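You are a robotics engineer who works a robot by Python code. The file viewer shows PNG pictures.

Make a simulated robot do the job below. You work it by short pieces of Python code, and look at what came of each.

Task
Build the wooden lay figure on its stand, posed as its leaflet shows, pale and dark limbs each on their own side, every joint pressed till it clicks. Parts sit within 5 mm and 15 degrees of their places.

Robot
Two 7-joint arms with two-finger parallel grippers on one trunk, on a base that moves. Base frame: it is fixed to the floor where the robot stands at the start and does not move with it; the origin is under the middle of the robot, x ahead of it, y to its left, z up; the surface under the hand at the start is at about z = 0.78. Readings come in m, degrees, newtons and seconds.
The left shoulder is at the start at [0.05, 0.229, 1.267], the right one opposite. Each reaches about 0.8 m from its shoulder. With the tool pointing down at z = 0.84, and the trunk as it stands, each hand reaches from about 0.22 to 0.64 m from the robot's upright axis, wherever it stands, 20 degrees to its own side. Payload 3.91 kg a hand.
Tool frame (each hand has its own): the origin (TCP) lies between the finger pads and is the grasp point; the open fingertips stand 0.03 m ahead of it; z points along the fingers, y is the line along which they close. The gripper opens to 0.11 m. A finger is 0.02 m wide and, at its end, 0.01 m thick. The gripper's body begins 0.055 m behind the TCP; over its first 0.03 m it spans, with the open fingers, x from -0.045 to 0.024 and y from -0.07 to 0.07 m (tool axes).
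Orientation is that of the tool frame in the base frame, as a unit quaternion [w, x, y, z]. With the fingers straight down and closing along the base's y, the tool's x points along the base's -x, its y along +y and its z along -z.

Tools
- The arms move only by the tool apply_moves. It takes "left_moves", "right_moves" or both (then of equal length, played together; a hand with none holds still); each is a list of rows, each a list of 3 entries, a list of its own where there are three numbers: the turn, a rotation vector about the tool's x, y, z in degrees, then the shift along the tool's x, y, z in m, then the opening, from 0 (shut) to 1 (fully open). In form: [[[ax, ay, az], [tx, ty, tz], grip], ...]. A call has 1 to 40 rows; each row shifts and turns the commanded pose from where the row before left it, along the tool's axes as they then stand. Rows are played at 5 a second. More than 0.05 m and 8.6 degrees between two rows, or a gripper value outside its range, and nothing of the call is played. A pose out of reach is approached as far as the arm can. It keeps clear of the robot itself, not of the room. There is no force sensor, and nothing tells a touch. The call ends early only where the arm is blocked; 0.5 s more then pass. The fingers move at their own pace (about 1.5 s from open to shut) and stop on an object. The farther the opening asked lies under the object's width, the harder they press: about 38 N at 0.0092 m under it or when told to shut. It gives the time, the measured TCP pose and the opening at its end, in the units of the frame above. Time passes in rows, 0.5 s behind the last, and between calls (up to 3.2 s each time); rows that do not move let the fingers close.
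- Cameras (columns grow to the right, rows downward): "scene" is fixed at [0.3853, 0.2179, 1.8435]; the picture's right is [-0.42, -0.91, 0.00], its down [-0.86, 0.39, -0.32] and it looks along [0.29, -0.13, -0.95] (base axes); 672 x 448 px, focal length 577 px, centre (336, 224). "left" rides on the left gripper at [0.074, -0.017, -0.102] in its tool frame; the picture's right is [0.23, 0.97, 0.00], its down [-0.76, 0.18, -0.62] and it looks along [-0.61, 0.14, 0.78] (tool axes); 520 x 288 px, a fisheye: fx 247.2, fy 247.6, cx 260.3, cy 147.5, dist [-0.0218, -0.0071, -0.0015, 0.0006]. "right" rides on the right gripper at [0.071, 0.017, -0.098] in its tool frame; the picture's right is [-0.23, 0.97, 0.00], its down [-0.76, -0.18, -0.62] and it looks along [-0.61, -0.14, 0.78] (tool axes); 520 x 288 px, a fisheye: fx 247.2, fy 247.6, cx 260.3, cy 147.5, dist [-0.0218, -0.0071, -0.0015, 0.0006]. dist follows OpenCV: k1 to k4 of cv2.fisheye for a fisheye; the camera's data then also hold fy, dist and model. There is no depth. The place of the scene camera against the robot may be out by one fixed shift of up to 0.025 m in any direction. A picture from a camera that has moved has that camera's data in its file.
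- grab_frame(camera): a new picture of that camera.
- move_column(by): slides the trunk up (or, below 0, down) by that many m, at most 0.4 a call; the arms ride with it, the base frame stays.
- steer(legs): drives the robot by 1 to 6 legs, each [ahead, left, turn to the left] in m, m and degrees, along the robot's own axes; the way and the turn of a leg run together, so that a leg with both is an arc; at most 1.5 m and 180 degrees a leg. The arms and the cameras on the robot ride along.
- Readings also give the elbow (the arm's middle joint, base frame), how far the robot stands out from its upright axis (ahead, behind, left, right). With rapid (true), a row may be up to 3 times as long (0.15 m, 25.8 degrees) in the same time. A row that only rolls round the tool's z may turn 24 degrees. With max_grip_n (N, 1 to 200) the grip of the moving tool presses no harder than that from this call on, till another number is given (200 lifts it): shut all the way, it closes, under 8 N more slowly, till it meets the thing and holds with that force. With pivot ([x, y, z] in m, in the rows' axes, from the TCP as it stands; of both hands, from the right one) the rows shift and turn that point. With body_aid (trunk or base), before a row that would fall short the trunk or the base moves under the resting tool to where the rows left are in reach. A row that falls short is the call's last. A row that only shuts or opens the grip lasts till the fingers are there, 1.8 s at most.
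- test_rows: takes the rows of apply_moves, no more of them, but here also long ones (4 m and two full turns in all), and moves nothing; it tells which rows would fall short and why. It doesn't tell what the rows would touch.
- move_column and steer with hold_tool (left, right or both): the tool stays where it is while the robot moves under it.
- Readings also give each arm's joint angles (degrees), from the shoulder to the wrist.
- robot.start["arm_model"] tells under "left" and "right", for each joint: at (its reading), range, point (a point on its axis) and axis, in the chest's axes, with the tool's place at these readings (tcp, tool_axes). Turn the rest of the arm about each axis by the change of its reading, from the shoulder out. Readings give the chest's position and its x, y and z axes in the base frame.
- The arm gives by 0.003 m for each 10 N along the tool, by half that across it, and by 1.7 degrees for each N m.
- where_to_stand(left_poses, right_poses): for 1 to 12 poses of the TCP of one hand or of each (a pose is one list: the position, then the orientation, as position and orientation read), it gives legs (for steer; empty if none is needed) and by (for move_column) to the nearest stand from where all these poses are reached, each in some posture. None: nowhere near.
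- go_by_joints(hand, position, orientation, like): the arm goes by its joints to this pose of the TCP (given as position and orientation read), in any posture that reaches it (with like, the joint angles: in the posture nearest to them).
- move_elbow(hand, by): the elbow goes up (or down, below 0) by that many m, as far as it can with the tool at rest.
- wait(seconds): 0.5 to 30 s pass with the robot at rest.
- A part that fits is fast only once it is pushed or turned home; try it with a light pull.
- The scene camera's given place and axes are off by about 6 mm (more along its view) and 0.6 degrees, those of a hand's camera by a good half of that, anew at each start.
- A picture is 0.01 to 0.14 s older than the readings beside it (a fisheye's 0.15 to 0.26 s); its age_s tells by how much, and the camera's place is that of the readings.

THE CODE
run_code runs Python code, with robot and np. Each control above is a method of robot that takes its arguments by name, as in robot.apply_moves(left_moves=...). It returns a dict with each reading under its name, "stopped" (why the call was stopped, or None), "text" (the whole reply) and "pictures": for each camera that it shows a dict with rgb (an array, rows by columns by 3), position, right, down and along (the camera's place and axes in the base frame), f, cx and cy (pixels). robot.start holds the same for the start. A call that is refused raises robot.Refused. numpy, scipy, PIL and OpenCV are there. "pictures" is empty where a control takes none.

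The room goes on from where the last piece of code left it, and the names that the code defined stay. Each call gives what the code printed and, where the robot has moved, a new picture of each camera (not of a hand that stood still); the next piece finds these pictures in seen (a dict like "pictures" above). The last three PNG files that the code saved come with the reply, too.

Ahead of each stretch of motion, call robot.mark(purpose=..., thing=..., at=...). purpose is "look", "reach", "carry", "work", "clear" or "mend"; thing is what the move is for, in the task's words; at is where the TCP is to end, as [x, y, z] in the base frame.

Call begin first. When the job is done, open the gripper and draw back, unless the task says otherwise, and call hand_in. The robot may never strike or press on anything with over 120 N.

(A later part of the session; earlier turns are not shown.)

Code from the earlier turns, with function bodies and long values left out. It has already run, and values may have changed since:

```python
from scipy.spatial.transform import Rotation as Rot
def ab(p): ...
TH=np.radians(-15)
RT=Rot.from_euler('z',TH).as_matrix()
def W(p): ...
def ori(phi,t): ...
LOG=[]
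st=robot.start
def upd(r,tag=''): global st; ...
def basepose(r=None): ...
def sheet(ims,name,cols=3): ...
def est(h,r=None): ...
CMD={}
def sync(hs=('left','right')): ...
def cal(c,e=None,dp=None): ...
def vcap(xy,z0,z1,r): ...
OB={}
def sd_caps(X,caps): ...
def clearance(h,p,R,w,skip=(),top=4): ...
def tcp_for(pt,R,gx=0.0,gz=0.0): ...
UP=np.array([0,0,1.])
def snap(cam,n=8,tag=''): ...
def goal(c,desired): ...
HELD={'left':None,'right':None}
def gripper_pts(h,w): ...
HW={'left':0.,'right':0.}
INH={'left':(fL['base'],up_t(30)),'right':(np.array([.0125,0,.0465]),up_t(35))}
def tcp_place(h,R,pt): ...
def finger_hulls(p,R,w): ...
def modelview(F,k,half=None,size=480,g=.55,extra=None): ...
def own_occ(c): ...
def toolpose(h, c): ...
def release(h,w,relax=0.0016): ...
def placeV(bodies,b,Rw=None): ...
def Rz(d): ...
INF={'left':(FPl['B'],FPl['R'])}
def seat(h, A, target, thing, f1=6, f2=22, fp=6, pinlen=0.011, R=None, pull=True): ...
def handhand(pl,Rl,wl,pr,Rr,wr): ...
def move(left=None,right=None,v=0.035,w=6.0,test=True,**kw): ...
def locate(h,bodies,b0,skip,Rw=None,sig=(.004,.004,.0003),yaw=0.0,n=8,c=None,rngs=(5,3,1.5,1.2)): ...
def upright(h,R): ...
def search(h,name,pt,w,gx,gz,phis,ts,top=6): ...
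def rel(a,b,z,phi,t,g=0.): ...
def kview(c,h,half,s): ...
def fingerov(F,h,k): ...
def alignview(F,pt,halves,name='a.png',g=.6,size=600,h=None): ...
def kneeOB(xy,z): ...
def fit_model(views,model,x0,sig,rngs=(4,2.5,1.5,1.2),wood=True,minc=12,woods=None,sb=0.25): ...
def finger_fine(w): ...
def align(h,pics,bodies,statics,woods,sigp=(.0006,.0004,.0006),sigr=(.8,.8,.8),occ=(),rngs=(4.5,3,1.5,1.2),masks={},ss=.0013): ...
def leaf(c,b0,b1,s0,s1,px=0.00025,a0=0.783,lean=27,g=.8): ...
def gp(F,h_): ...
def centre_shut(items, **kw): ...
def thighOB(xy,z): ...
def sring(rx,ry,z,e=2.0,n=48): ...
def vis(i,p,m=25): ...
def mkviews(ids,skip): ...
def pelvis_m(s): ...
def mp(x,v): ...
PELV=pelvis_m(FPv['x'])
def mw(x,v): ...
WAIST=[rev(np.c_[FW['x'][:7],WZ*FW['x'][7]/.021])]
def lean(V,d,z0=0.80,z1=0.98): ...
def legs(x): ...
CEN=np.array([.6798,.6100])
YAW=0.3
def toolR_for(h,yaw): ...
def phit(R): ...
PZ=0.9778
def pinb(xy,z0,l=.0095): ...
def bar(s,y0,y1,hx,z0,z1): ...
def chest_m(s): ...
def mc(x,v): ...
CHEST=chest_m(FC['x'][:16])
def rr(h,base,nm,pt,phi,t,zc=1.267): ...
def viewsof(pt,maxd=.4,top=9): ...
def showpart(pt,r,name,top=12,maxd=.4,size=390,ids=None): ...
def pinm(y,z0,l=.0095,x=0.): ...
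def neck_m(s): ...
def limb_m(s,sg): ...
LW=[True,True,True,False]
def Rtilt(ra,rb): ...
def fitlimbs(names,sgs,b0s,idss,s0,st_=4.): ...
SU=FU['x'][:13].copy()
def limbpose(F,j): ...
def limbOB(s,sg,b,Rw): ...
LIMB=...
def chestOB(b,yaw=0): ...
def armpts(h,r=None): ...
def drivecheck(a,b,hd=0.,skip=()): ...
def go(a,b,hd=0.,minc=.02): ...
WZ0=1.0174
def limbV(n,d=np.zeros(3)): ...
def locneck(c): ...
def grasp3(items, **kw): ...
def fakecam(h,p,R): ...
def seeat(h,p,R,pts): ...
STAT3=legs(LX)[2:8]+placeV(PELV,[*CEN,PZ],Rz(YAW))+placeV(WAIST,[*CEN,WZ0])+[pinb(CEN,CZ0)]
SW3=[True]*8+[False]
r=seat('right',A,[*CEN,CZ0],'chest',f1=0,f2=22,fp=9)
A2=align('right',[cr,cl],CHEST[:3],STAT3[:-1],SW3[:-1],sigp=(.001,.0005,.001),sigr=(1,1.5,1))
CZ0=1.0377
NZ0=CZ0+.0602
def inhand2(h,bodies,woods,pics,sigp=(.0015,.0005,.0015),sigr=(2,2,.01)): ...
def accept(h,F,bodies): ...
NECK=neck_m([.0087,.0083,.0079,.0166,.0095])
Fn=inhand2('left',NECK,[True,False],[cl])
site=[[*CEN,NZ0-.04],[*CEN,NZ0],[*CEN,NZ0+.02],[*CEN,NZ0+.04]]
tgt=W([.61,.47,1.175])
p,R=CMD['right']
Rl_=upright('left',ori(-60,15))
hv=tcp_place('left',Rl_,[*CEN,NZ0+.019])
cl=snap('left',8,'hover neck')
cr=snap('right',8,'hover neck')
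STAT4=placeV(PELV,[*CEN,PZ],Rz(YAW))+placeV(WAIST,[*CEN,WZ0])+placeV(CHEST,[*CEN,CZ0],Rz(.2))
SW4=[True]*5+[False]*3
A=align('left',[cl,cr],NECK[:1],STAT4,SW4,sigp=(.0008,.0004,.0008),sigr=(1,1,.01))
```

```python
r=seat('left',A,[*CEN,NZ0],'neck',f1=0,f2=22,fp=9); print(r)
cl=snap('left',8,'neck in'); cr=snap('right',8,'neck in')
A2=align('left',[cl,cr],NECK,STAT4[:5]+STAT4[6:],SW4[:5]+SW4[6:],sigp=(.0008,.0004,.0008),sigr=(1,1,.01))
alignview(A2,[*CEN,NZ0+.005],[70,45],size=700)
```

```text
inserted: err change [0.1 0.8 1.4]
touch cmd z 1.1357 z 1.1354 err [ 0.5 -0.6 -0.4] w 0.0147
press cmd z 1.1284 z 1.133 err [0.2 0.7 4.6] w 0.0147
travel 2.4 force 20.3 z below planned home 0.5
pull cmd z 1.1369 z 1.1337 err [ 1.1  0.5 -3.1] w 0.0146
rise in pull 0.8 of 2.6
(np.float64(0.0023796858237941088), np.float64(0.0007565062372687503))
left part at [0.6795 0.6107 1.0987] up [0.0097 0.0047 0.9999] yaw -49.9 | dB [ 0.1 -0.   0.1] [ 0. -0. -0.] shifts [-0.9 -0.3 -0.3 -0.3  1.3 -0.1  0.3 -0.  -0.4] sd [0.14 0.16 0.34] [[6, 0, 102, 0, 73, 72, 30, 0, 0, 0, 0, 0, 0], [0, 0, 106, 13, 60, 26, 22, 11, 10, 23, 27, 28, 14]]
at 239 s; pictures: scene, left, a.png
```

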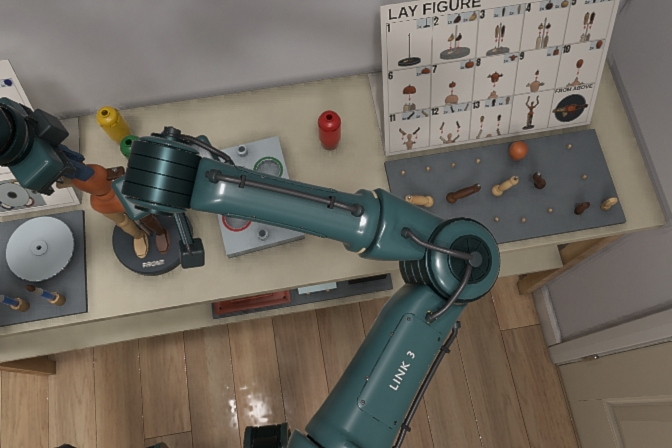

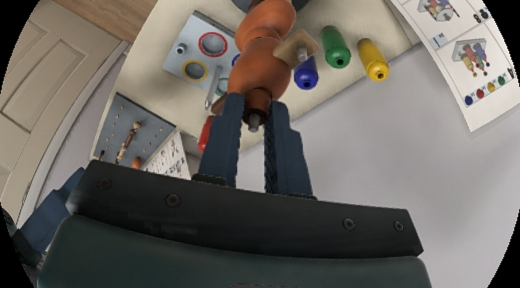

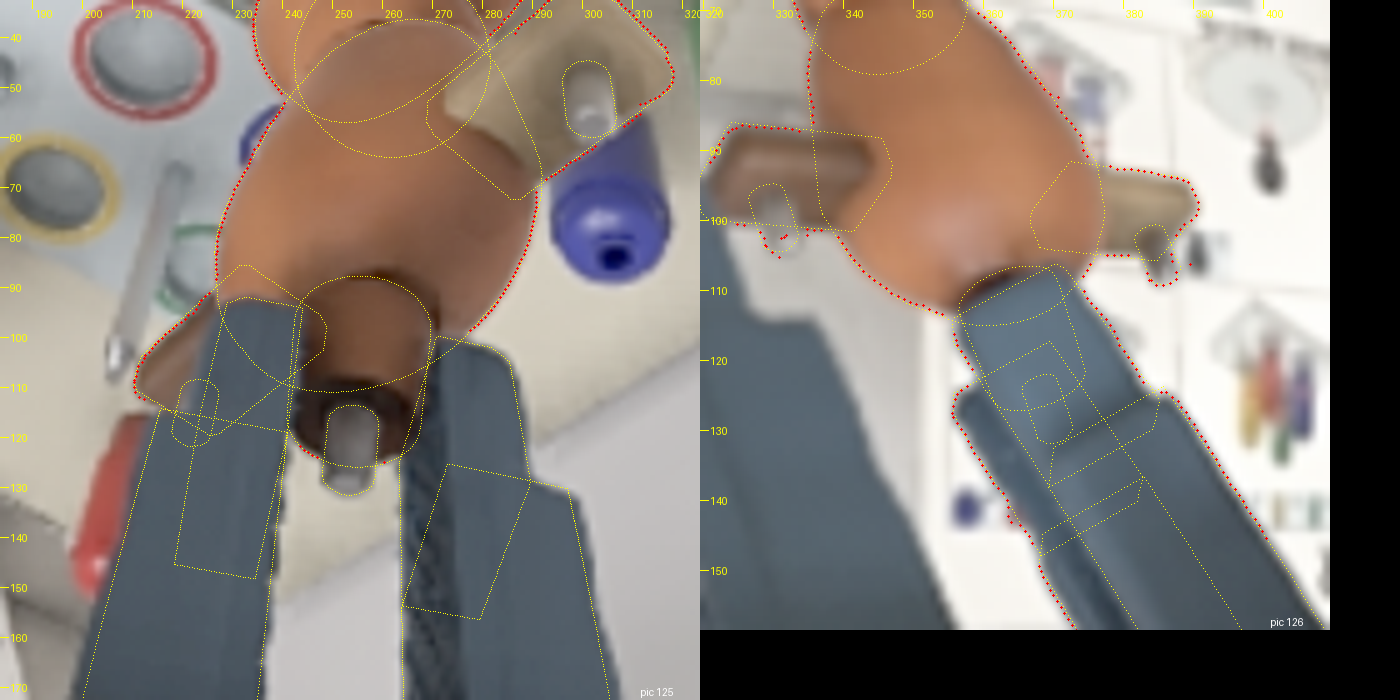

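```python
HZs=np.array([0,.004,.010,.018,.026,.033,.039,.044,.047])
def head_m(s): return [np.vstack([sring(s[i],s[i]*s[10],z*s[9]/.047) for i,z in enumerate(HZs)])]
ids=[81,79,43,45,60,94,111,113,112,12]; vs=mkviews(ids,['head','chest','neck'])
FH_=fit_model(vs,lambda x,v:placeV(head_m(x[:11]),x[11:14]+x[15+3*v['k']:18+3*v['k']],Rz(x[14])),np.r_[.008,.0105,.0135,.0158,.0168,.016,.0135,.009,.003,.047,1.,.7299,-.107,.788,0,np.zeros(3*len(ids))],np.r_[[.003]*9,.003,.08,.002,.002,.0004,40,[.0008]*(3*len(ids))],(4,3,2,1.2,1.2))
print(np.round(FH_['x'][:15],4),np.round(FH_['sd'][:15],4),FH_['cnt'])
sheet([modelview(FH_,k,size=390) for k in range(len(ids))],'a.png',4)
```

```text
[ 0.0073  0.0097  0.0133  0.0152  0.0166  0.0161  0.0142  0.0107  0.0046  0.0462  1.0212  0.7289 -0.1073  0.7886  0.6696] [0.0002 0.0001 0.0001 0.0001 0.0001 0.0001 0.0001 0.0002 0.0004 0.0002 0.0044 0.0004 0.0003 0.0003 1.7771] [[204], [160], [160], [156], [126], [107], [146], [165], [110], [110]]
at 239 s; pictures: a.png
```

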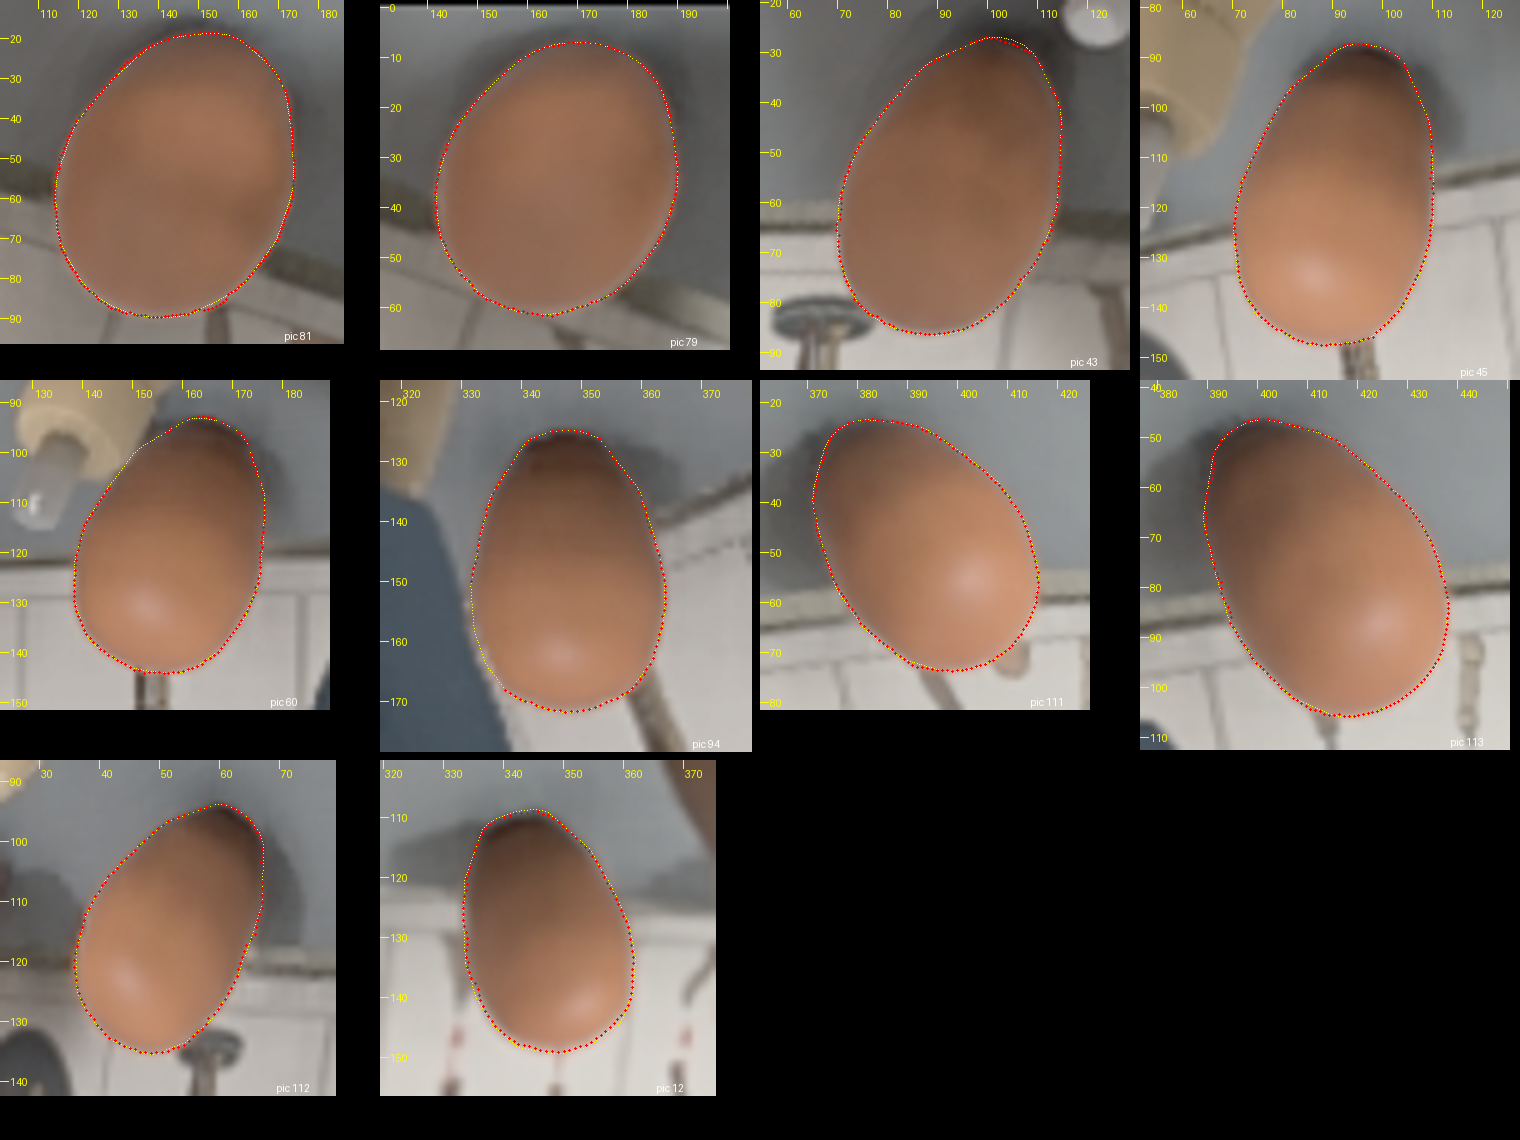

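```python
sH=FH_['x'][:11].copy(); sH[:9]*=1.01; sH[10]=1.; HEAD=head_m(sH); HB=FH_['x'][11:14].copy()
def headOB(b): return [vcap(b,b[2]+.020,b[2]+.030,.0168),vcap(b,b[2]+.008,b[2]+.012,.012)]
OB['head']=headOB(HB)
OB['neck']=[vcap(CEN,NZ0+.002,NZ0+.012,.0087),vcap(CEN,NZ0+.017,NZ0+.0235,.003)]
sv={h:(HELD[h],HW[h]) for h in HELD}
for h in HELD: HELD[h]=None; HW[h]=0
search('left','head',HB+[0,0,.027],.05,.001,.018,range(-100,-19,10),(20,25,30),top=10)
s,sg,b,Rw=LIMB['dupper']; bc=b+Rw@[0,0,s[1]]
for phi in (80,90):
  for t in (16,20,24,28):
    R=ori(phi,t); g=tcp_for(bc,R,.002,.0235); print('dupper',phi,t,clearance('right',g,R,.034,[],6))
for h in HELD: HELD[h],HW[h]=sv[h]
for base in [(.215,.235,-30),(.215,.235,-25),(.215,.245,-25)]:
    rr('left',base,'head',ab(tcp_for(HB+[0,0,.027],ori(-70,25),.001,.018)),-70,25,1.24); rr('right',base,'dupper',ab(tcp_for(bc,ori(90,20),.002,.0235)),90,20,1.24)
```

```text
head 0.05 ((23.7, 'body', 'dfore'), -20, 20)
head 0.05 ((22.3, 'finger', 'dfore'), -100, 25)
head 0.05 ((21.8, 'body', 'leaflet'), -100, 30)
head 0.05 ((21.5, 'finger', 'dfore'), -100, 20)
head 0.05 ((20.9, 'body', 'dfore'), -30, 20)
head 0.05 ((20.6, 'finger', 'dfore'), -90, 30)
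head 0.05 ((20.2, 'finger', 'dfore'), -90, 25)
head 0.05 ((19.9, 'body', 'pfore'), -80, 20)
head 0.05 ((19.8, 'finger', 'dfore'), -90, 20)
head 0.05 ((18.5, 'finger', 'dfore'), -70, 20)
dupper 80 16 [(2.0, 'finger', 'table'), (6.5, 'finger', 'dupper'), (21.1, 'body', 'dupper'), (22.0, 'finger', 'pupper'), (32.2, 'camera', 'pfore'), (35.3, 'finger', 'pegs')]
dupper 80 20 [(1.6, 'finger', 'table'), (6.1, 'finger', 'dupper'), (18.7, 'body', 'dupper'), (21.8, 'finger', 'pupper'), (27.1, 'camera', 'pfore'), (34.2, 'finger', 'pegs')]
dupper 80 24 [(1.3, 'finger', 'table'), (5.6, 'finger', 'dupper'), (17.2, 'body', 'dupper'), (21.7, 'finger', 'pupper'), (24.1, 'camera', 'pfore'), (33.1, 'finger', 'pegs')]
dupper 80 28 [(1.0, 'finger', 'table'), (5.0, 'finger', 'dupper'), (15.9, 'body', 'dupper'), (21.7, 'finger', 'pupper'), (22.0, 'camera', 'pfore'), (32.1, 'finger', 'pegs')]
dupper 90 16 [(2.0, 'finger', 'table'), (7.2, 'finger', 'dupper'), (21.1, 'body', 'dupper'), (24.3, 'camera', 'pfore'), (25.8, 'finger', 'pupper'), (35.8, 'finger', 'pegs')]
dupper 90 20 [(1.6, 'finger', 'table'), (7.2, 'finger', 'dupper'), (16.8, 'camera', 'pfore'), (18.5, 'body', 'dupper'), (25.6, 'finger', 'pupper'), (34.7, 'camera', 'dfore')]
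dupper 90 24 [(1.3, 'finger', 'table'), (7.2, 'finger', 'dupper'), (11.3, 'camera', 'pfore'), (16.8, 'body', 'dupper'), (23.8, 'camera', 'dfore'), (25.5, 'finger', 'pupper')]
dupper 90 28 [(1.0, 'finger', 'table'), (7.2, 'finger', 'dupper'), (10.2, 'camera', 'pfore'), (13.2, 'camera', 'dfore'), (15.5, 'body', 'dupper'), (25.5, 'finger', 'pupper')]
left (0.215, 0.235, -30) head -70 25 err 0.0 margin 19.0 J2 [ 60.  -4. -76.  37.  60. -50.   1.] [0.59 0.24 1.09]
right (0.215, 0.235, -30) dupper 90 20 err 0.0 margin 24.0 J2 [ 59.   1. -81.  49.  81. -70. -77.] [ 0.38 -0.11  1.08]
left (0.215, 0.235, -25) head -70 25 err 0.3 margin 5.0 J2 [ 63. -18. -76.  16.  67. -46. -13.] [0.54 0.21 1.11]
right (0.215, 0.235, -25) dupper 90 20 err 0.0 margin 33.0 J2 [ 57.  10. -80.  58.  80. -70. -72.] [ 0.39 -0.13  1.08]
left (0.215, 0.245, -25) head -70 25 err 4.3 margin 1.0 J2 [ 63. -22. -72.   8.  66. -45. -17.] [0.53 0.2  1.12]
right (0.215, 0.245, -25) dupper 90 20 err 0.0 margin 33.0 J2 [ 58.  10. -79.  58.  80. -70. -73.] [ 0.39 -0.13  1.08]
at 239 s; pictures: none, as the robot has not moved
```

```python
wl=rel(.42,.08,1.15,-38,28,.05/.11); wr=rel(.42,-.15,1.08,65,20,.034/.11)
robot.mark(purpose='clear',thing='neck',at=wl[0].tolist())
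release('left',.032,.0022)
p,R=CMD['left']
move(left=[(p+W([-.004,.006,.028]),None,None),(p+W([-.045,.04,.04]),ori(-50,22),.38),wl],right=[wr],tag='clear L',minc=3)
drivecheck(.215,.235,-32)
cl=snap('left',8,'after neck'); cr=snap('right',8,'after neck')
```

```text
released 0.0319 [0.5 1.1 0.4]
hand-hand 70.8
left rows 9 min clearance (8.6, 'finger', 'neck', 0)
right rows 9 min clearance (101.5, 'finger', 'chest', 1)
left at [0.5808 0.6977 1.1501] err mm [1.9 2.  0.1] deg [0.1 0.1 0.1] w 0.0506 elbow [0.44  1.041 1.283] q [100.3, 43.3, -85.0, 123.0, 83.8, -75.5, 44.3]
right at [0.5808 0.4662 1.0806] err mm [0.2 0.4 0.6] deg [-0.  -0.2  0.3] w 0.0343 elbow [0.411 0.148 1.195] q [76.1, 52.6, -69.3, 118.8, 87.3, -82.3, -0.9]
drive check {'left': (0.0257, 'neck', np.float64(0.18)), 'right': (0.0096, 'wall', np.float64(1.0))}
at 243 s; pictures: scene, right, left
```

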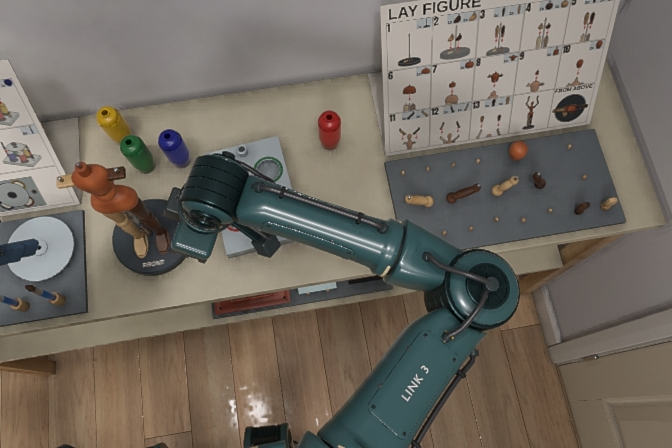

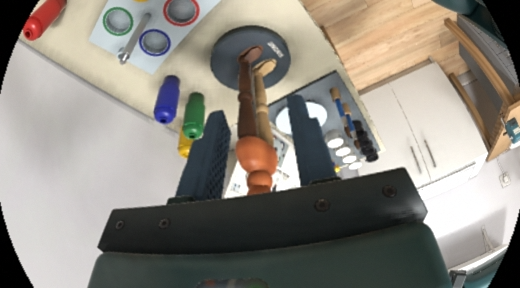

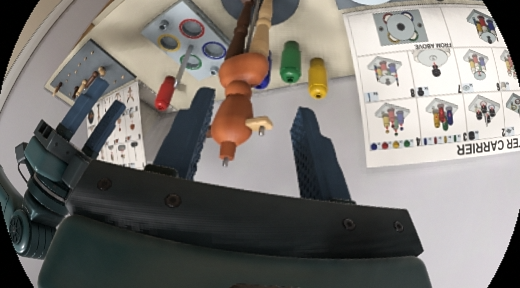

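```python
def legplan(way):
    c,th=basepose(); c=c[:2].copy(); L=[]; poses=[]
    for a,b,hd in way:
        tgt=W([a,b,0])[:2]; dth=TH+np.radians(hd)-th
        if abs(dth)<np.radians(.4): dth=0.
        v=Rz(-np.degrees(th+dth/2))[:2,:2]@(tgt-c)/np.sinc(dth/2/np.pi); L.append([float(v[0]),float(v[1]),float(np.degrees(dth))])
        for u in np.linspace(0,1,25): poses.append((c+Rz(np.degrees(th+dth*u/2))[:2,:2]@v*u*np.sinc(dth*u/2/np.pi),th+dth*u))
        c,th=tgt,th+dth
    return L,poses
def waycheck(way,skip=()):
    L,poses=legplan(way); c,th=basepose(); worst={}
    for h in ('left','right'):
        p,R=est(h); X=np.vstack(list(gripper_pts(h,st[h+'_grip_width']).values()))[::2]@R.T+p
        for nm,X in (('hand',np.c_[X,np.zeros(len(X))]),('arm',armpts(h))):
          for k,(cc,tt) in enumerate(poses):
            Y=((X[:,:3]-[c[0],c[1],0])@Rz(np.degrees(tt-th)).T+[cc[0],cc[1],0])@RT
            cand=[((Y[:,1]-X[:,3]).min()+.38,'wall')]
            for n,caps in OB.items():
                m=np.linalg.norm(Y[:,:2]-caps[0][0][:2],axis=1)<.25
                if m.any() and n not in skip: cand.append(((sd_caps(Y[m],caps)-X[m,3]).min(),n))
            w_=min(cand); key=h+' '+nm
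            if key not in worst or w_[0]<worst[key][0]: worst[key]=(round(float(w_[0]),3),w_[1],k)
    amax=max(ab(np.r_[cc,0])[0] for cc,tt in poses)
    print('way check',worst,'max a',round(amax,3)); assert amax<.232
    return min(w_[0] for w_ in worst.values())
def go2(way,minc=.03):
    assert waycheck(way)>minc,'way too close'
    r=upd(robot.steer(legs=legplan(way)[0]),'drive'); c,th=basepose(); print('base',ab(c),np.degrees(th-TH),r['stands out']); sync()
for base in [(.215,.26,-38),(.215,.265,-40),(.215,.255,-35)]:
    rr('left',base,'head',ab(tcp_for(HB+[0,0,.027],ori(-70,28),.001,.018)),-70,28,1.24); rr('right',base,'dupper',ab(tcp_for(bc,ori(87,20),.002,.0235)),87,20,1.24)
    waycheck([(.16,.45,0),base]); waycheck([base])
```

```text
left (0.215, 0.26, -38) head -70 28 err 0.0 margin 30.0 J2 [ 57.   7. -72.  48.  53. -50.   9.] [0.62 0.26 1.08]
right (0.215, 0.26, -38) dupper 87 20 err 0.0 margin 11.0 J2 [ 60. -12. -80.  30.  82. -71. -87.] [ 0.37 -0.05  1.1 ]
way check {'left hand': (0.053, 'neck', 15), 'left arm': (0.081, 'neck', 41), 'right hand': (0.11, 'chest', 0), 'right arm': (0.041, 'wall', 49)} max a 0.215
way check {'left hand': (0.025, 'neck', 4), 'left arm': (0.078, 'neck', 17), 'right hand': (0.11, 'chest', 0), 'right arm': (0.041, 'wall', 24)} max a 0.223
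left (0.215, 0.265, -40) head -70 28 err 0.0 margin 32.0 J2 [ 56.   9. -71.  50.  52. -50.  11.] [0.62 0.27 1.07]
right (0.215, 0.265, -40) dupper 87 20 err 0.1 margin 5.0 J2 [ 61. -18. -79.  21.  82. -71. -93.] [ 0.37 -0.02  1.1 ]
way check {'left hand': (0.053, 'neck', 15), 'left arm': (0.081, 'neck', 40), 'right hand': (0.11, 'chest', 0), 'right arm': (0.05, 'wall', 49)} max a 0.216
way check {'left hand': (0.024, 'neck', 4), 'left arm': (0.078, 'neck', 17), 'right hand': (0.11, 'chest', 0), 'right arm': (0.05, 'wall', 24)} max a 0.224
left (0.215, 0.255, -35) head -70 28 err 0.0 margin 26.0 J2 [ 58.   3. -74.  43.  55. -48.   6.] [0.6  0.26 1.08]
right (0.215, 0.255, -35) dupper 87 20 err 0.0 margin 17.0 J2 [ 60.  -6. -80.  39.  81. -71. -82.] [ 0.37 -0.07  1.09]
way check {'left hand': (0.053, 'neck', 15), 'left arm': (0.082, 'neck', 41), 'right hand': (0.11, 'chest', 0), 'right arm': (0.032, 'wall', 49)} max a 0.215
way check {'left hand': (0.026, 'neck', 4), 'left arm': (0.078, 'neck', 18), 'right hand': (0.11, 'chest', 0), 'right arm': (0.032, 'wall', 24)} max a 0.222
at 243 s; pictures: none, as the robot has not moved
```

```python
Rl_=ori(-72,27); gl=tcp_for(HB+[0,0,.027],Rl_,.001,.018)
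robot.mark(purpose='reach',thing='head',at=gl.tolist())
go2([(.16,.45,0),(.215,.26,-36)])
move(left=[(W([.70,-.02,.98]),None,None),(gl+UP*.04,Rl_,.05/.11)],tag='pre head',minc=6)
Fl=locate('left',HEAD,HB,['head'])
modelview(Fl,0,size=600).save('a.png')
```

```text
way check {'left hand': (0.053, 'neck', 15), 'left arm': (0.082, 'neck', 41), 'right hand': (0.11, 'chest', 0), 'right arm': (0.038, 'wall', 49)} max a 0.215
base [0.217  0.26   1.2379] -35.78718849389056 [0.474, 0.295, 0.487, 0.531]
hand-hand 157.5
left rows 13 min clearance (17.8, 'finger', 'head', 12)
left at [ 0.7272 -0.1008  0.8721] err mm [ 0.6 -0.3  0.1] deg [-0.3 -0.1 -0.1] w 0.0506 elbow [0.637 0.259 1.134] q [70.2, 7.2, -94.0, 50.3, 72.7, -45.8, 12.3]
left found [ 0.7294 -0.1067  0.7885] d [ 0.5  0.6 -0. ] yaw -0.0 sd [0.14 0.29 0.29] [[176]]
at 250 s; pictures: scene, right, left, a.png
```

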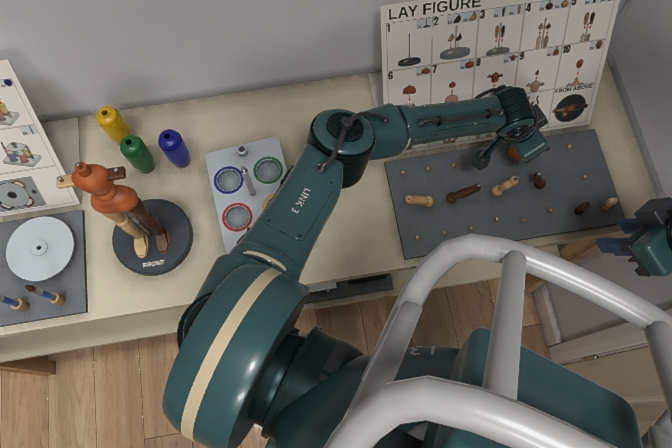

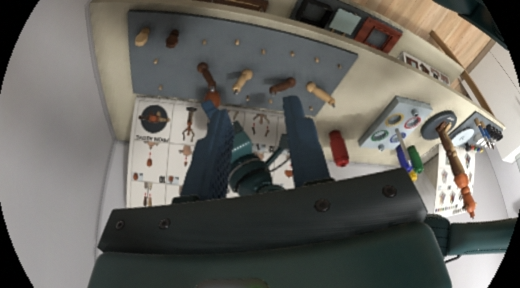

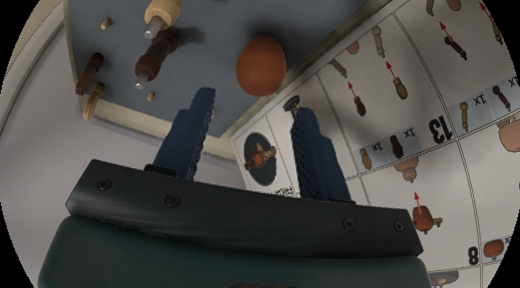

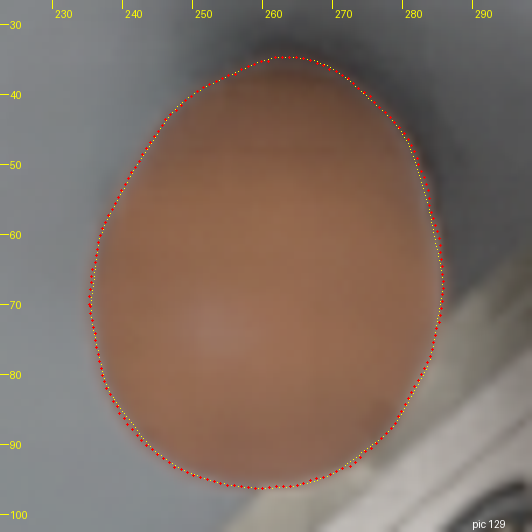

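```python
c129=Fl['c']
g1=goal(Fl['c'],tcp_for(Fl['b']+[0,0,.027],Rl_,.001,.018))
move(left=[(g1+UP*.02,None,None),(g1,None,None)],v=.012,tag='at head',minc=4)
Fl=locate('left',HEAD,Fl['b'],['head'])
grasp3({'left':(Fl,.027,'head',HEAD,(.001,.018))})
cl=snap('left',8,'head held'); Fh=inhand2('left',HEAD,[True],[cl]); modelview(Fh,0,size=600).save('a.png')
sheet([leaf(c129,-.06,-.30,0,.2,px=.0002,g=.6),leaf(Fl['c'],-.06,-.30,0,.2,px=.0002,g=.6)],'b.png',2)
```

```text
hand-hand 173.0
left rows 4 min clearance (8.9, 'finger', 'head', 2)
left at [ 0.7262 -0.0991  0.8332] err mm [-0.   0.9  0.8] deg [-0.3 -0.2 -0. ] w 0.0506 elbow [0.623 0.251 1.111] q [65.9, 4.0, -93.4, 42.8, 72.7, -42.0, 8.0]
left found [ 0.7293 -0.1077  0.7888] d [-0.2 -1.   0.2] yaw 0.0 sd [0.18 0.4  0.26] [[210]]
left shift [-0.0015  0.      0.0015]
left at [ 0.7261 -0.1015  0.8312] err mm [-0.8  0.4 -0.5] deg [-0.  -0.1 -0.3] w 0.0325 elbow [0.619 0.251 1.11 ] q [65.7, 3.0, -93.1, 41.1, 73.2, -42.1, 6.8]
left B [0.0142 0.0005 0.0403] dB [ 0.8  0.5 -1.7] +- [0.43 0.13 0.75] rot [ 0.2 -0.3 -0. ] +- [0.6 0.4 0. ] [[154]]
at 252 s; pictures: scene, left, a.png
```

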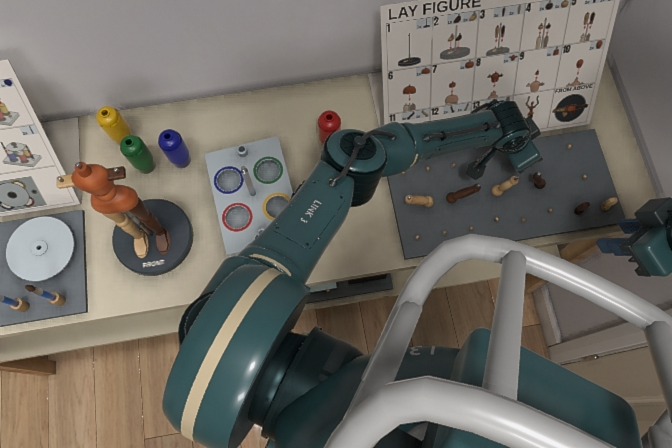

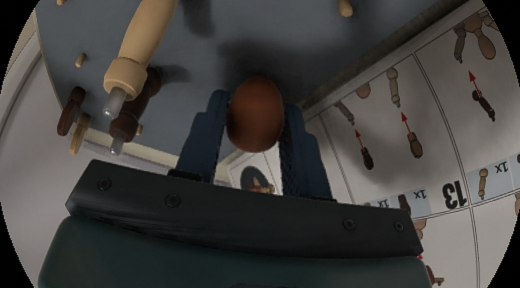

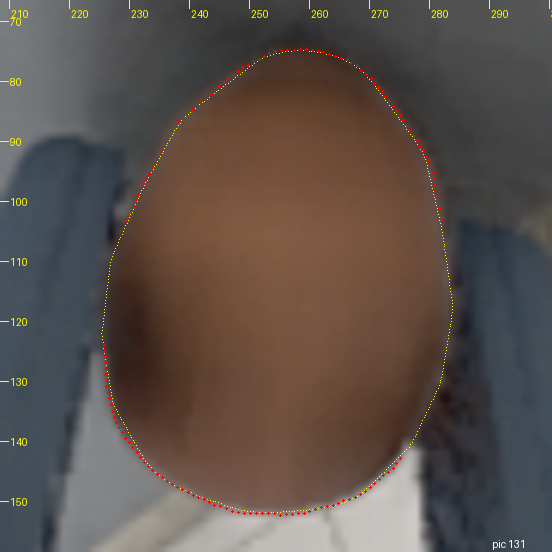

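```python
accept('left',Fh,HEAD)
leaf(c129,0.03,-.29,0,.11,px=.00022,g=.55).save('b.png')
leaf(cl,0.03,-.29,0,.11,px=.00022,g=.55).save('c.png')
```

```text
at 252 s; pictures: b.png, c.png
```

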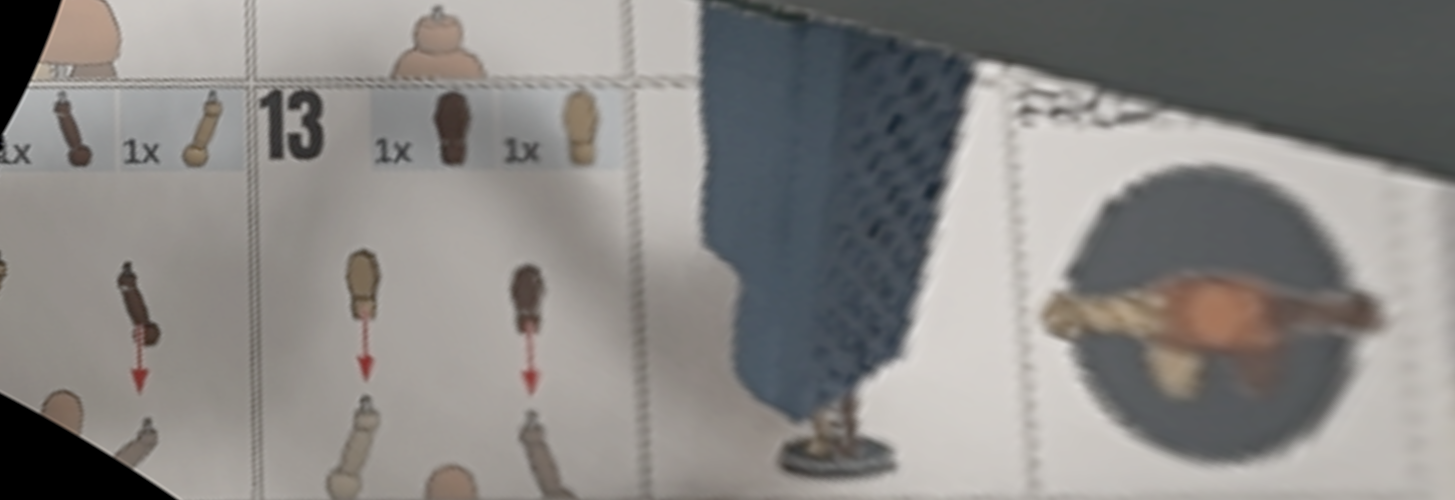

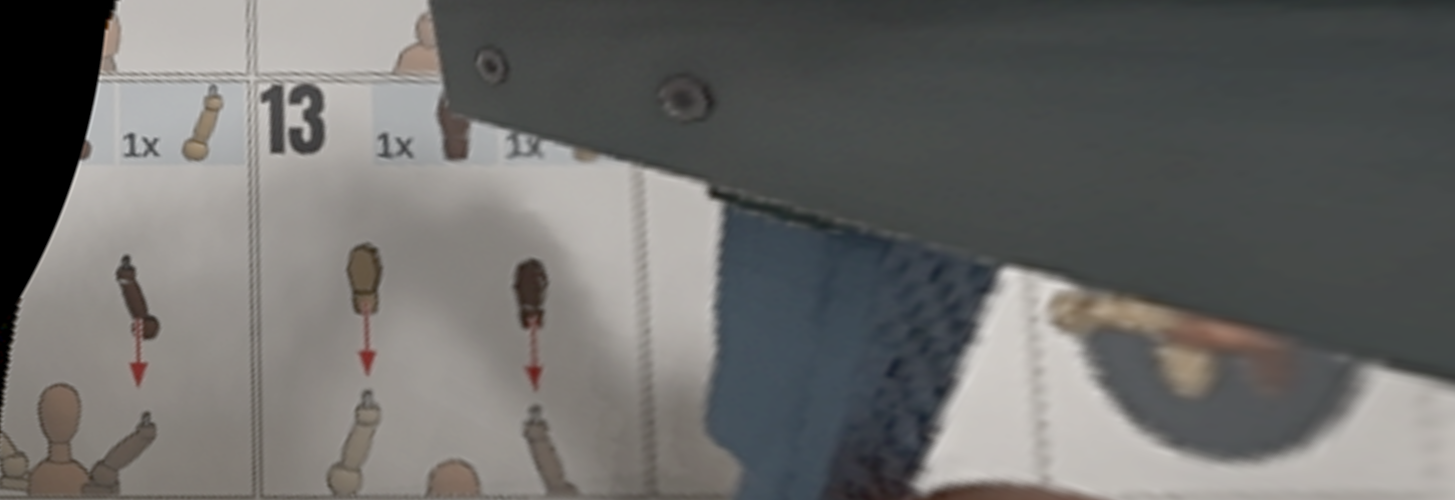

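```python
s,sg,b,Rw=LIMB['dupper']; bc=b+Rw@[0,0,s[1]]
Rr_=ori(89,20); gr=tcp_for(bc,Rr_,.002,.0235)
pl,Rl_=CMD['left']; wl=rel(.44,.15,1.195,-42,27)
robot.mark(purpose='carry',thing='head',at=wl[0].tolist())
move(left=[(pl+UP*.02,None,None),(pl+UP*.06+W([0,.005,0]),None,None),(W([.70,.02,1.05]),None,None),wl],tag='lift head',skip=['pegs'],minc=3)
robot.mark(purpose='reach',thing='dark upper arm',at=gr.tolist())
move(right=[(W([.63,0,.95]),ori(75,20),None),(gr+UP*.04,Rr_,.034/.11)],tag='pre dupper',minc=6)
DUP=limb_m(SU,-1)
def loclimb(h,n,c=None,sig=(.003,.003,.0004),sigr=(1,1,1.5),b0=None):
    s,sg,b,Rw=LIMB[n]; b=b if b0 is None else b0; c=c or snap(h,8,'locate '+n); V=limb_m(s,sg)
    F=fit_model([dict(c=cal(c),occ=own_occ(c),skip=[n])],lambda x,v:placeV(V,x[:3],Rot.from_rotvec(np.radians(x[3:6])).as_matrix()@Rw),np.r_[b,0,0,0],np.r_[sig,sigr],(5,3,1.5,1.2),woods=LW)
    F['b']=F['x'][:3]; F['c']=c; F['Rw']=Rot.from_rotvec(np.radians(F['x'][3:6])).as_matrix()@Rw
    print(h,n,'found',F['b'],'d',np.round((F['b']-b)*1000,1),'rot',np.round(F['x'][3:6],1),'sd',np.round(F['sd'][:3]*1000,2),np.round(F['sd'][3:6],1),F['cnt']); return F
Fr=loclimb('right','dupper'); modelview(Fr,0,size=600).save('a.png')
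```

```text
hand-hand 162.5
left rows 16 min clearance (10.6, 'part', 'table', 0)
left at [0.6597 0.1246 1.1958] err mm [-1.7 -0.1  0.8] deg [ 0.1 -0.  -0.2] w 0.0325 elbow [0.687 0.494 1.288] q [103.1, 53.4, -80.0, 117.7, 95.6, -79.7, 24.6]
hand-hand 113.9
right rows 13 min clearance (18.4, 'finger', 'dupper', 12)
right at [0.6615 0.0302 0.8598] err mm [ 1.5 -2.3 -1. ] deg [ 0.  -0.2 -0.2] w 0.0343 elbow [ 0.373 -0.09   1.102] q [64.3, -3.4, -82.0, 45.5, 85.0, -74.1, -79.8]
right dupper found [0.661  0.0405 0.7879] d [1.4 0.4 0. ] rot [-0.1 -0.4  0.1] sd [0.15 0.39 0.37] [0.2 0.6 0.6] [[51, 4, 55, 11]]
at 260 s; pictures: scene, right, left, a.png
```

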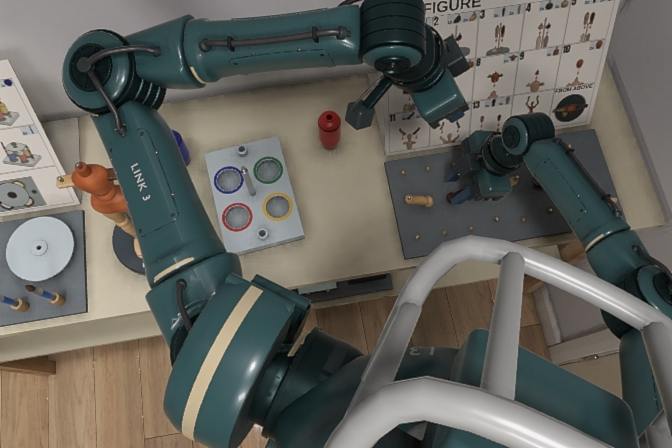

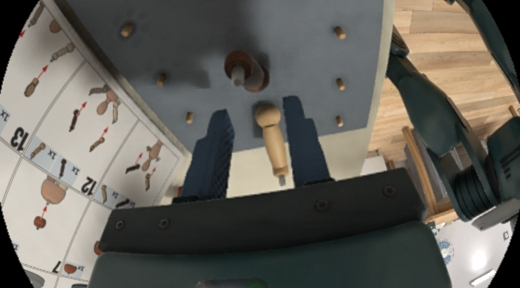

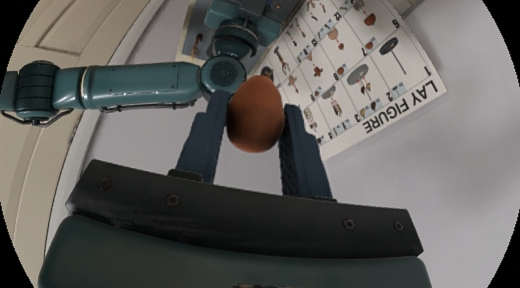

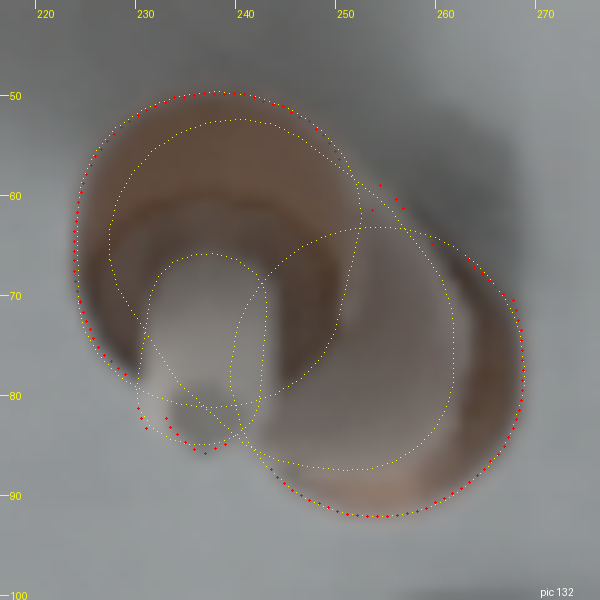

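```python
bl=[0,0,SU[1]]
g2=goal(Fr['c'],tcp_for(Fr['b']+Fr['Rw']@bl,Rr_,.002,.0245))
move(right=[(g2+UP*.022,None,None),(g2+UP*.001,None,None)],v=.012,tag='at dupper',minc=2.0)
Fr=loclimb('right','dupper',b0=Fr['b']); im1=modelview(Fr,0,size=600)
grasp3({'right':(Fr,bl,'dupper',DUP,(.002,.024))})
cr=snap('right',8,'dupper held'); Fd=inhand2('right',DUP,LW,[cr],sigr=(2,1,1)); sheet([im1,modelview(Fd,0,size=600)],'a.png',2)
```

```text
hand-hand 136.2
right rows 4 min clearance (4.5, 'finger', 'table', 3)
right at [0.6601 0.0348 0.823 ] err mm [ 0.3  0.3 -0.7] deg [ 0.1 -0.2 -0.1] w 0.0343 elbow [ 0.375 -0.065  1.092] q [61.0, -6.7, -82.1, 38.2, 83.9, -71.1, -84.3]
right dupper found [0.66   0.0392 0.7878] d [-1.1 -1.3 -0.1] rot [ 0.1 -0.4 -1.2] sd [0.18 0.41 0.33] [0.1 0.5 0.5] [[56, 0, 34, 12]]
right shift [ 0.0041 -0.0003  0.001 ]
right at [0.6606 0.0309 0.8213] err mm [ 0.6 -0.1 -0.1] deg [ 0.1 -0.2 -0.2] w 0.0193 elbow [ 0.375 -0.068  1.091] q [61.0, -6.9, -81.9, 36.9, 84.1, -71.1, -85.4]
right B [ 0.0035 -0.0003  0.0331] dB [-0.6 -0.6 -0.8] +- [0.66 0.33 1.16] rot [-0.   0.4 -0. ] +- [0.4 0.8 0.9] [[22, 0, 5, 0]]
at 262 s; pictures: scene, right, a.png
```

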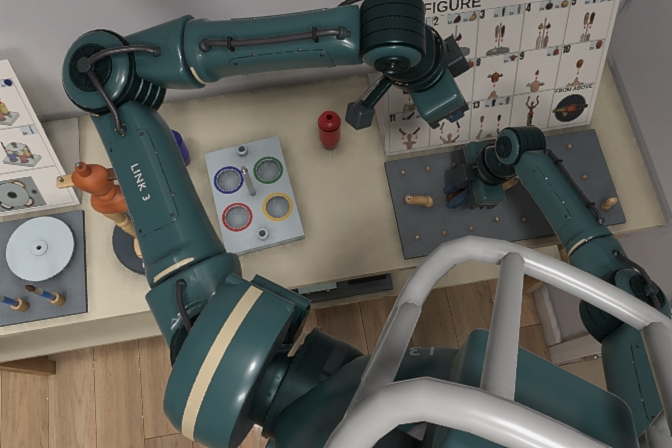

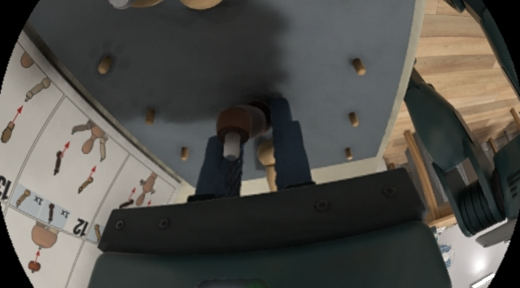

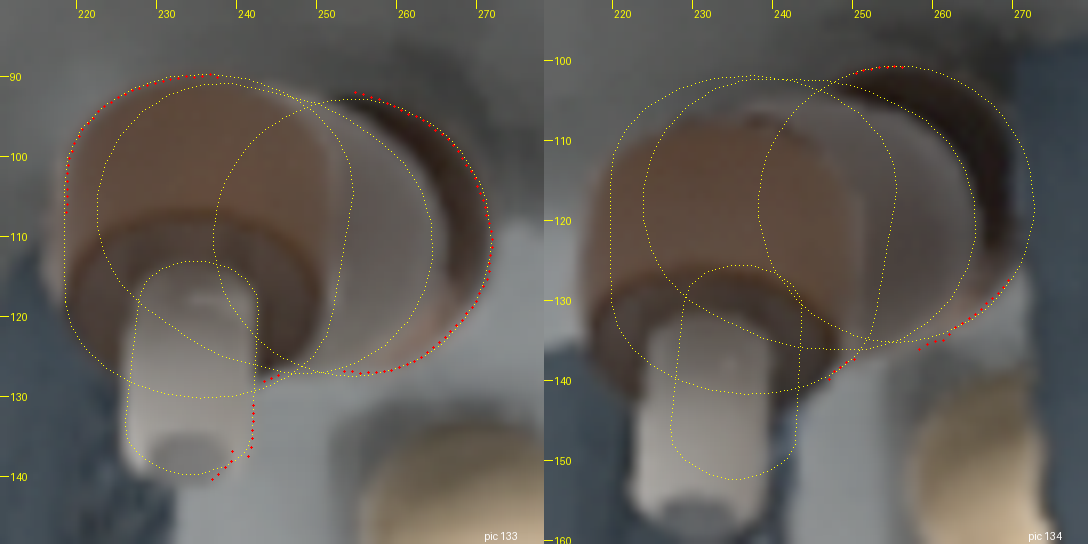

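```python
pr,Rr_=CMD['right']; wr=rel(.44,-.13,1.07,60,22)
robot.mark(purpose='carry',thing='dark upper arm (right) and head (left)',at=wr[0].tolist())
move(right=[(pr+UP*.02,None,None),(pr+UP*.075,None,None),(W([.60,-.02,.99]),ori(60,21),None),wr],tag='lift dupper',skip=['pegs'],minc=1.)
go2([(.16,.45,0),(.16,.61,0)])
cl=snap('left',8,'carry head'); cr=snap('right',8,'carry dupper')
```

```text
hand-hand 101.4
right rows 16 min clearance (9.0, 'part', 'table', 0)
right at [ 0.4973 -0.1006  1.0708] err mm [0.4 1.6 0.8] deg [-0.1 -0.1 -0.4] w 0.0193 elbow [ 0.168 -0.257  1.187] q [74.5, 48.7, -69.9, 116.6, 82.1, -80.0, 5.9]
way check {'left hand': (0.066, 'neck', 23), 'left arm': (0.089, 'neck', 5), 'right hand': (0.093, 'chest', 49), 'right arm': (0.042, 'wall', 0)} max a 0.217
base [0.155  0.6092 1.2378] 1.0777086961638591 [0.487, 0.295, 0.529, 0.516]
at 269 s; pictures: scene, right, left
```

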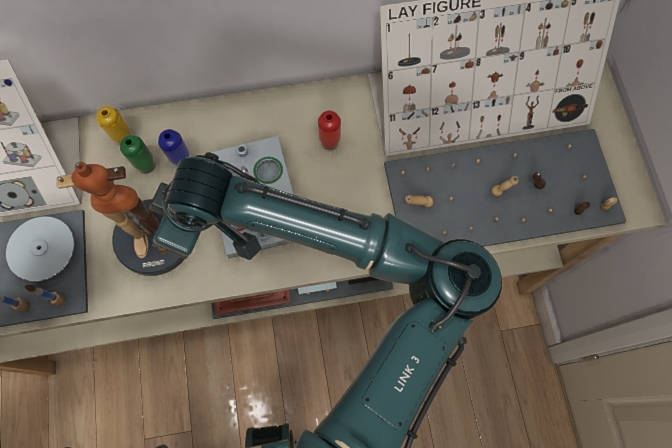

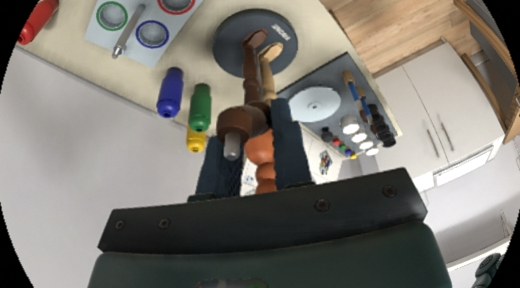

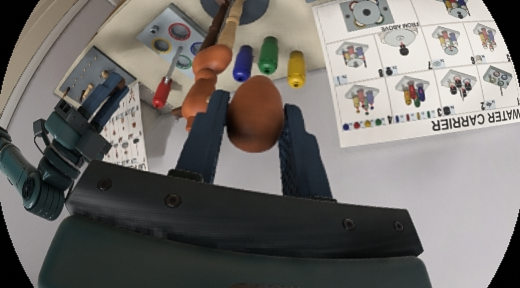

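```python
HZ0=NZ0+.0166
Fh=inhand2('left',HEAD,[True],[cl],sigr=(1,1,.01)); accept('left',Fh,HEAD)
Rl_=upright('left',ori(-62,27)); hv=tcp_place('left',Rl_,[*CEN,HZ0+.019])
robot.mark(purpose='carry',thing='head',at=hv.tolist())
move(left=[(hv+W([-.02,.03,.012]),ori(-56,27),None),(hv,Rl_,None)],right=[(W([.615,.465,1.175]),ori(30,25),None)],tag='hover head',minc=3)
cl=snap('left',8,'hover head'); cr=snap('right',8,'hover head')
STAT5=placeV(PELV,[*CEN,PZ],Rz(YAW))+placeV(WAIST,[*CEN,WZ0])+placeV(CHEST[:3]+CHEST[4:],[*CEN,CZ0],Rz(.2))+placeV(NECK,[*CEN,NZ0]); SW5=[True]*5+[False]*2+[True,False]
A=align('left',[cl,cr],HEAD,STAT5,SW5,sigp=(.0008,.0004,.0008),sigr=(1,1,.01))
alignview(A,[*CEN,HZ0+.01],[70,45],size=700)
```

```text
left B [0.0146 0.0003 0.0398] dB [ 0.3 -0.2 -0.5] +- [0.42 0.13 0.73] rot [ 0.3  0.3 -0. ] +- [0.5 0.3 0. ] [[155]]
hand-hand 84.7
left rows 7 min clearance (11.2, 'part', 'neck', 6)
right rows 7 min clearance (87.0, 'finger', 'chest', 0)
left at [0.6771 0.6163 1.1758] err mm [0.1 1.4 0.3] deg [ 0.1 -0.1  0.2] w 0.0325 elbow [0.491 0.948 1.281] q [98.0, 23.3, -81.9, 87.0, 95.9, -73.9, 2.1]
right at [0.6139 0.464  1.1743] err mm [-1.1 -1.  -0.7] deg [ 0.2 -0.1 -0.1] w 0.0193 elbow [0.436 0.165 1.232] q [86.0, 47.7, -63.6, 116.7, 82.3, -92.4, 37.6]
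left part at [0.6794 0.6123 1.1347] up [-0.0052 -0.0006  1.    ] yaw 10.3 | dB [-0.   0.1 -0.1] [-0.1 -0.2  0. ] shifts [-0.4  0.7  0.8 -0.7  3.3  2.2 -0.3  0.1  0. ] sd [0.15 0.24 0.29] [[154, 1, 0, 75, 27, 43, 0, 10, 32, 12, 0, 0, 0, 0], [38, 103, 15, 61, 23, 32, 10, 9, 26, 12, 12, 5, 4, 0]]
at 272 s; pictures: scene, right, left, a.png
```

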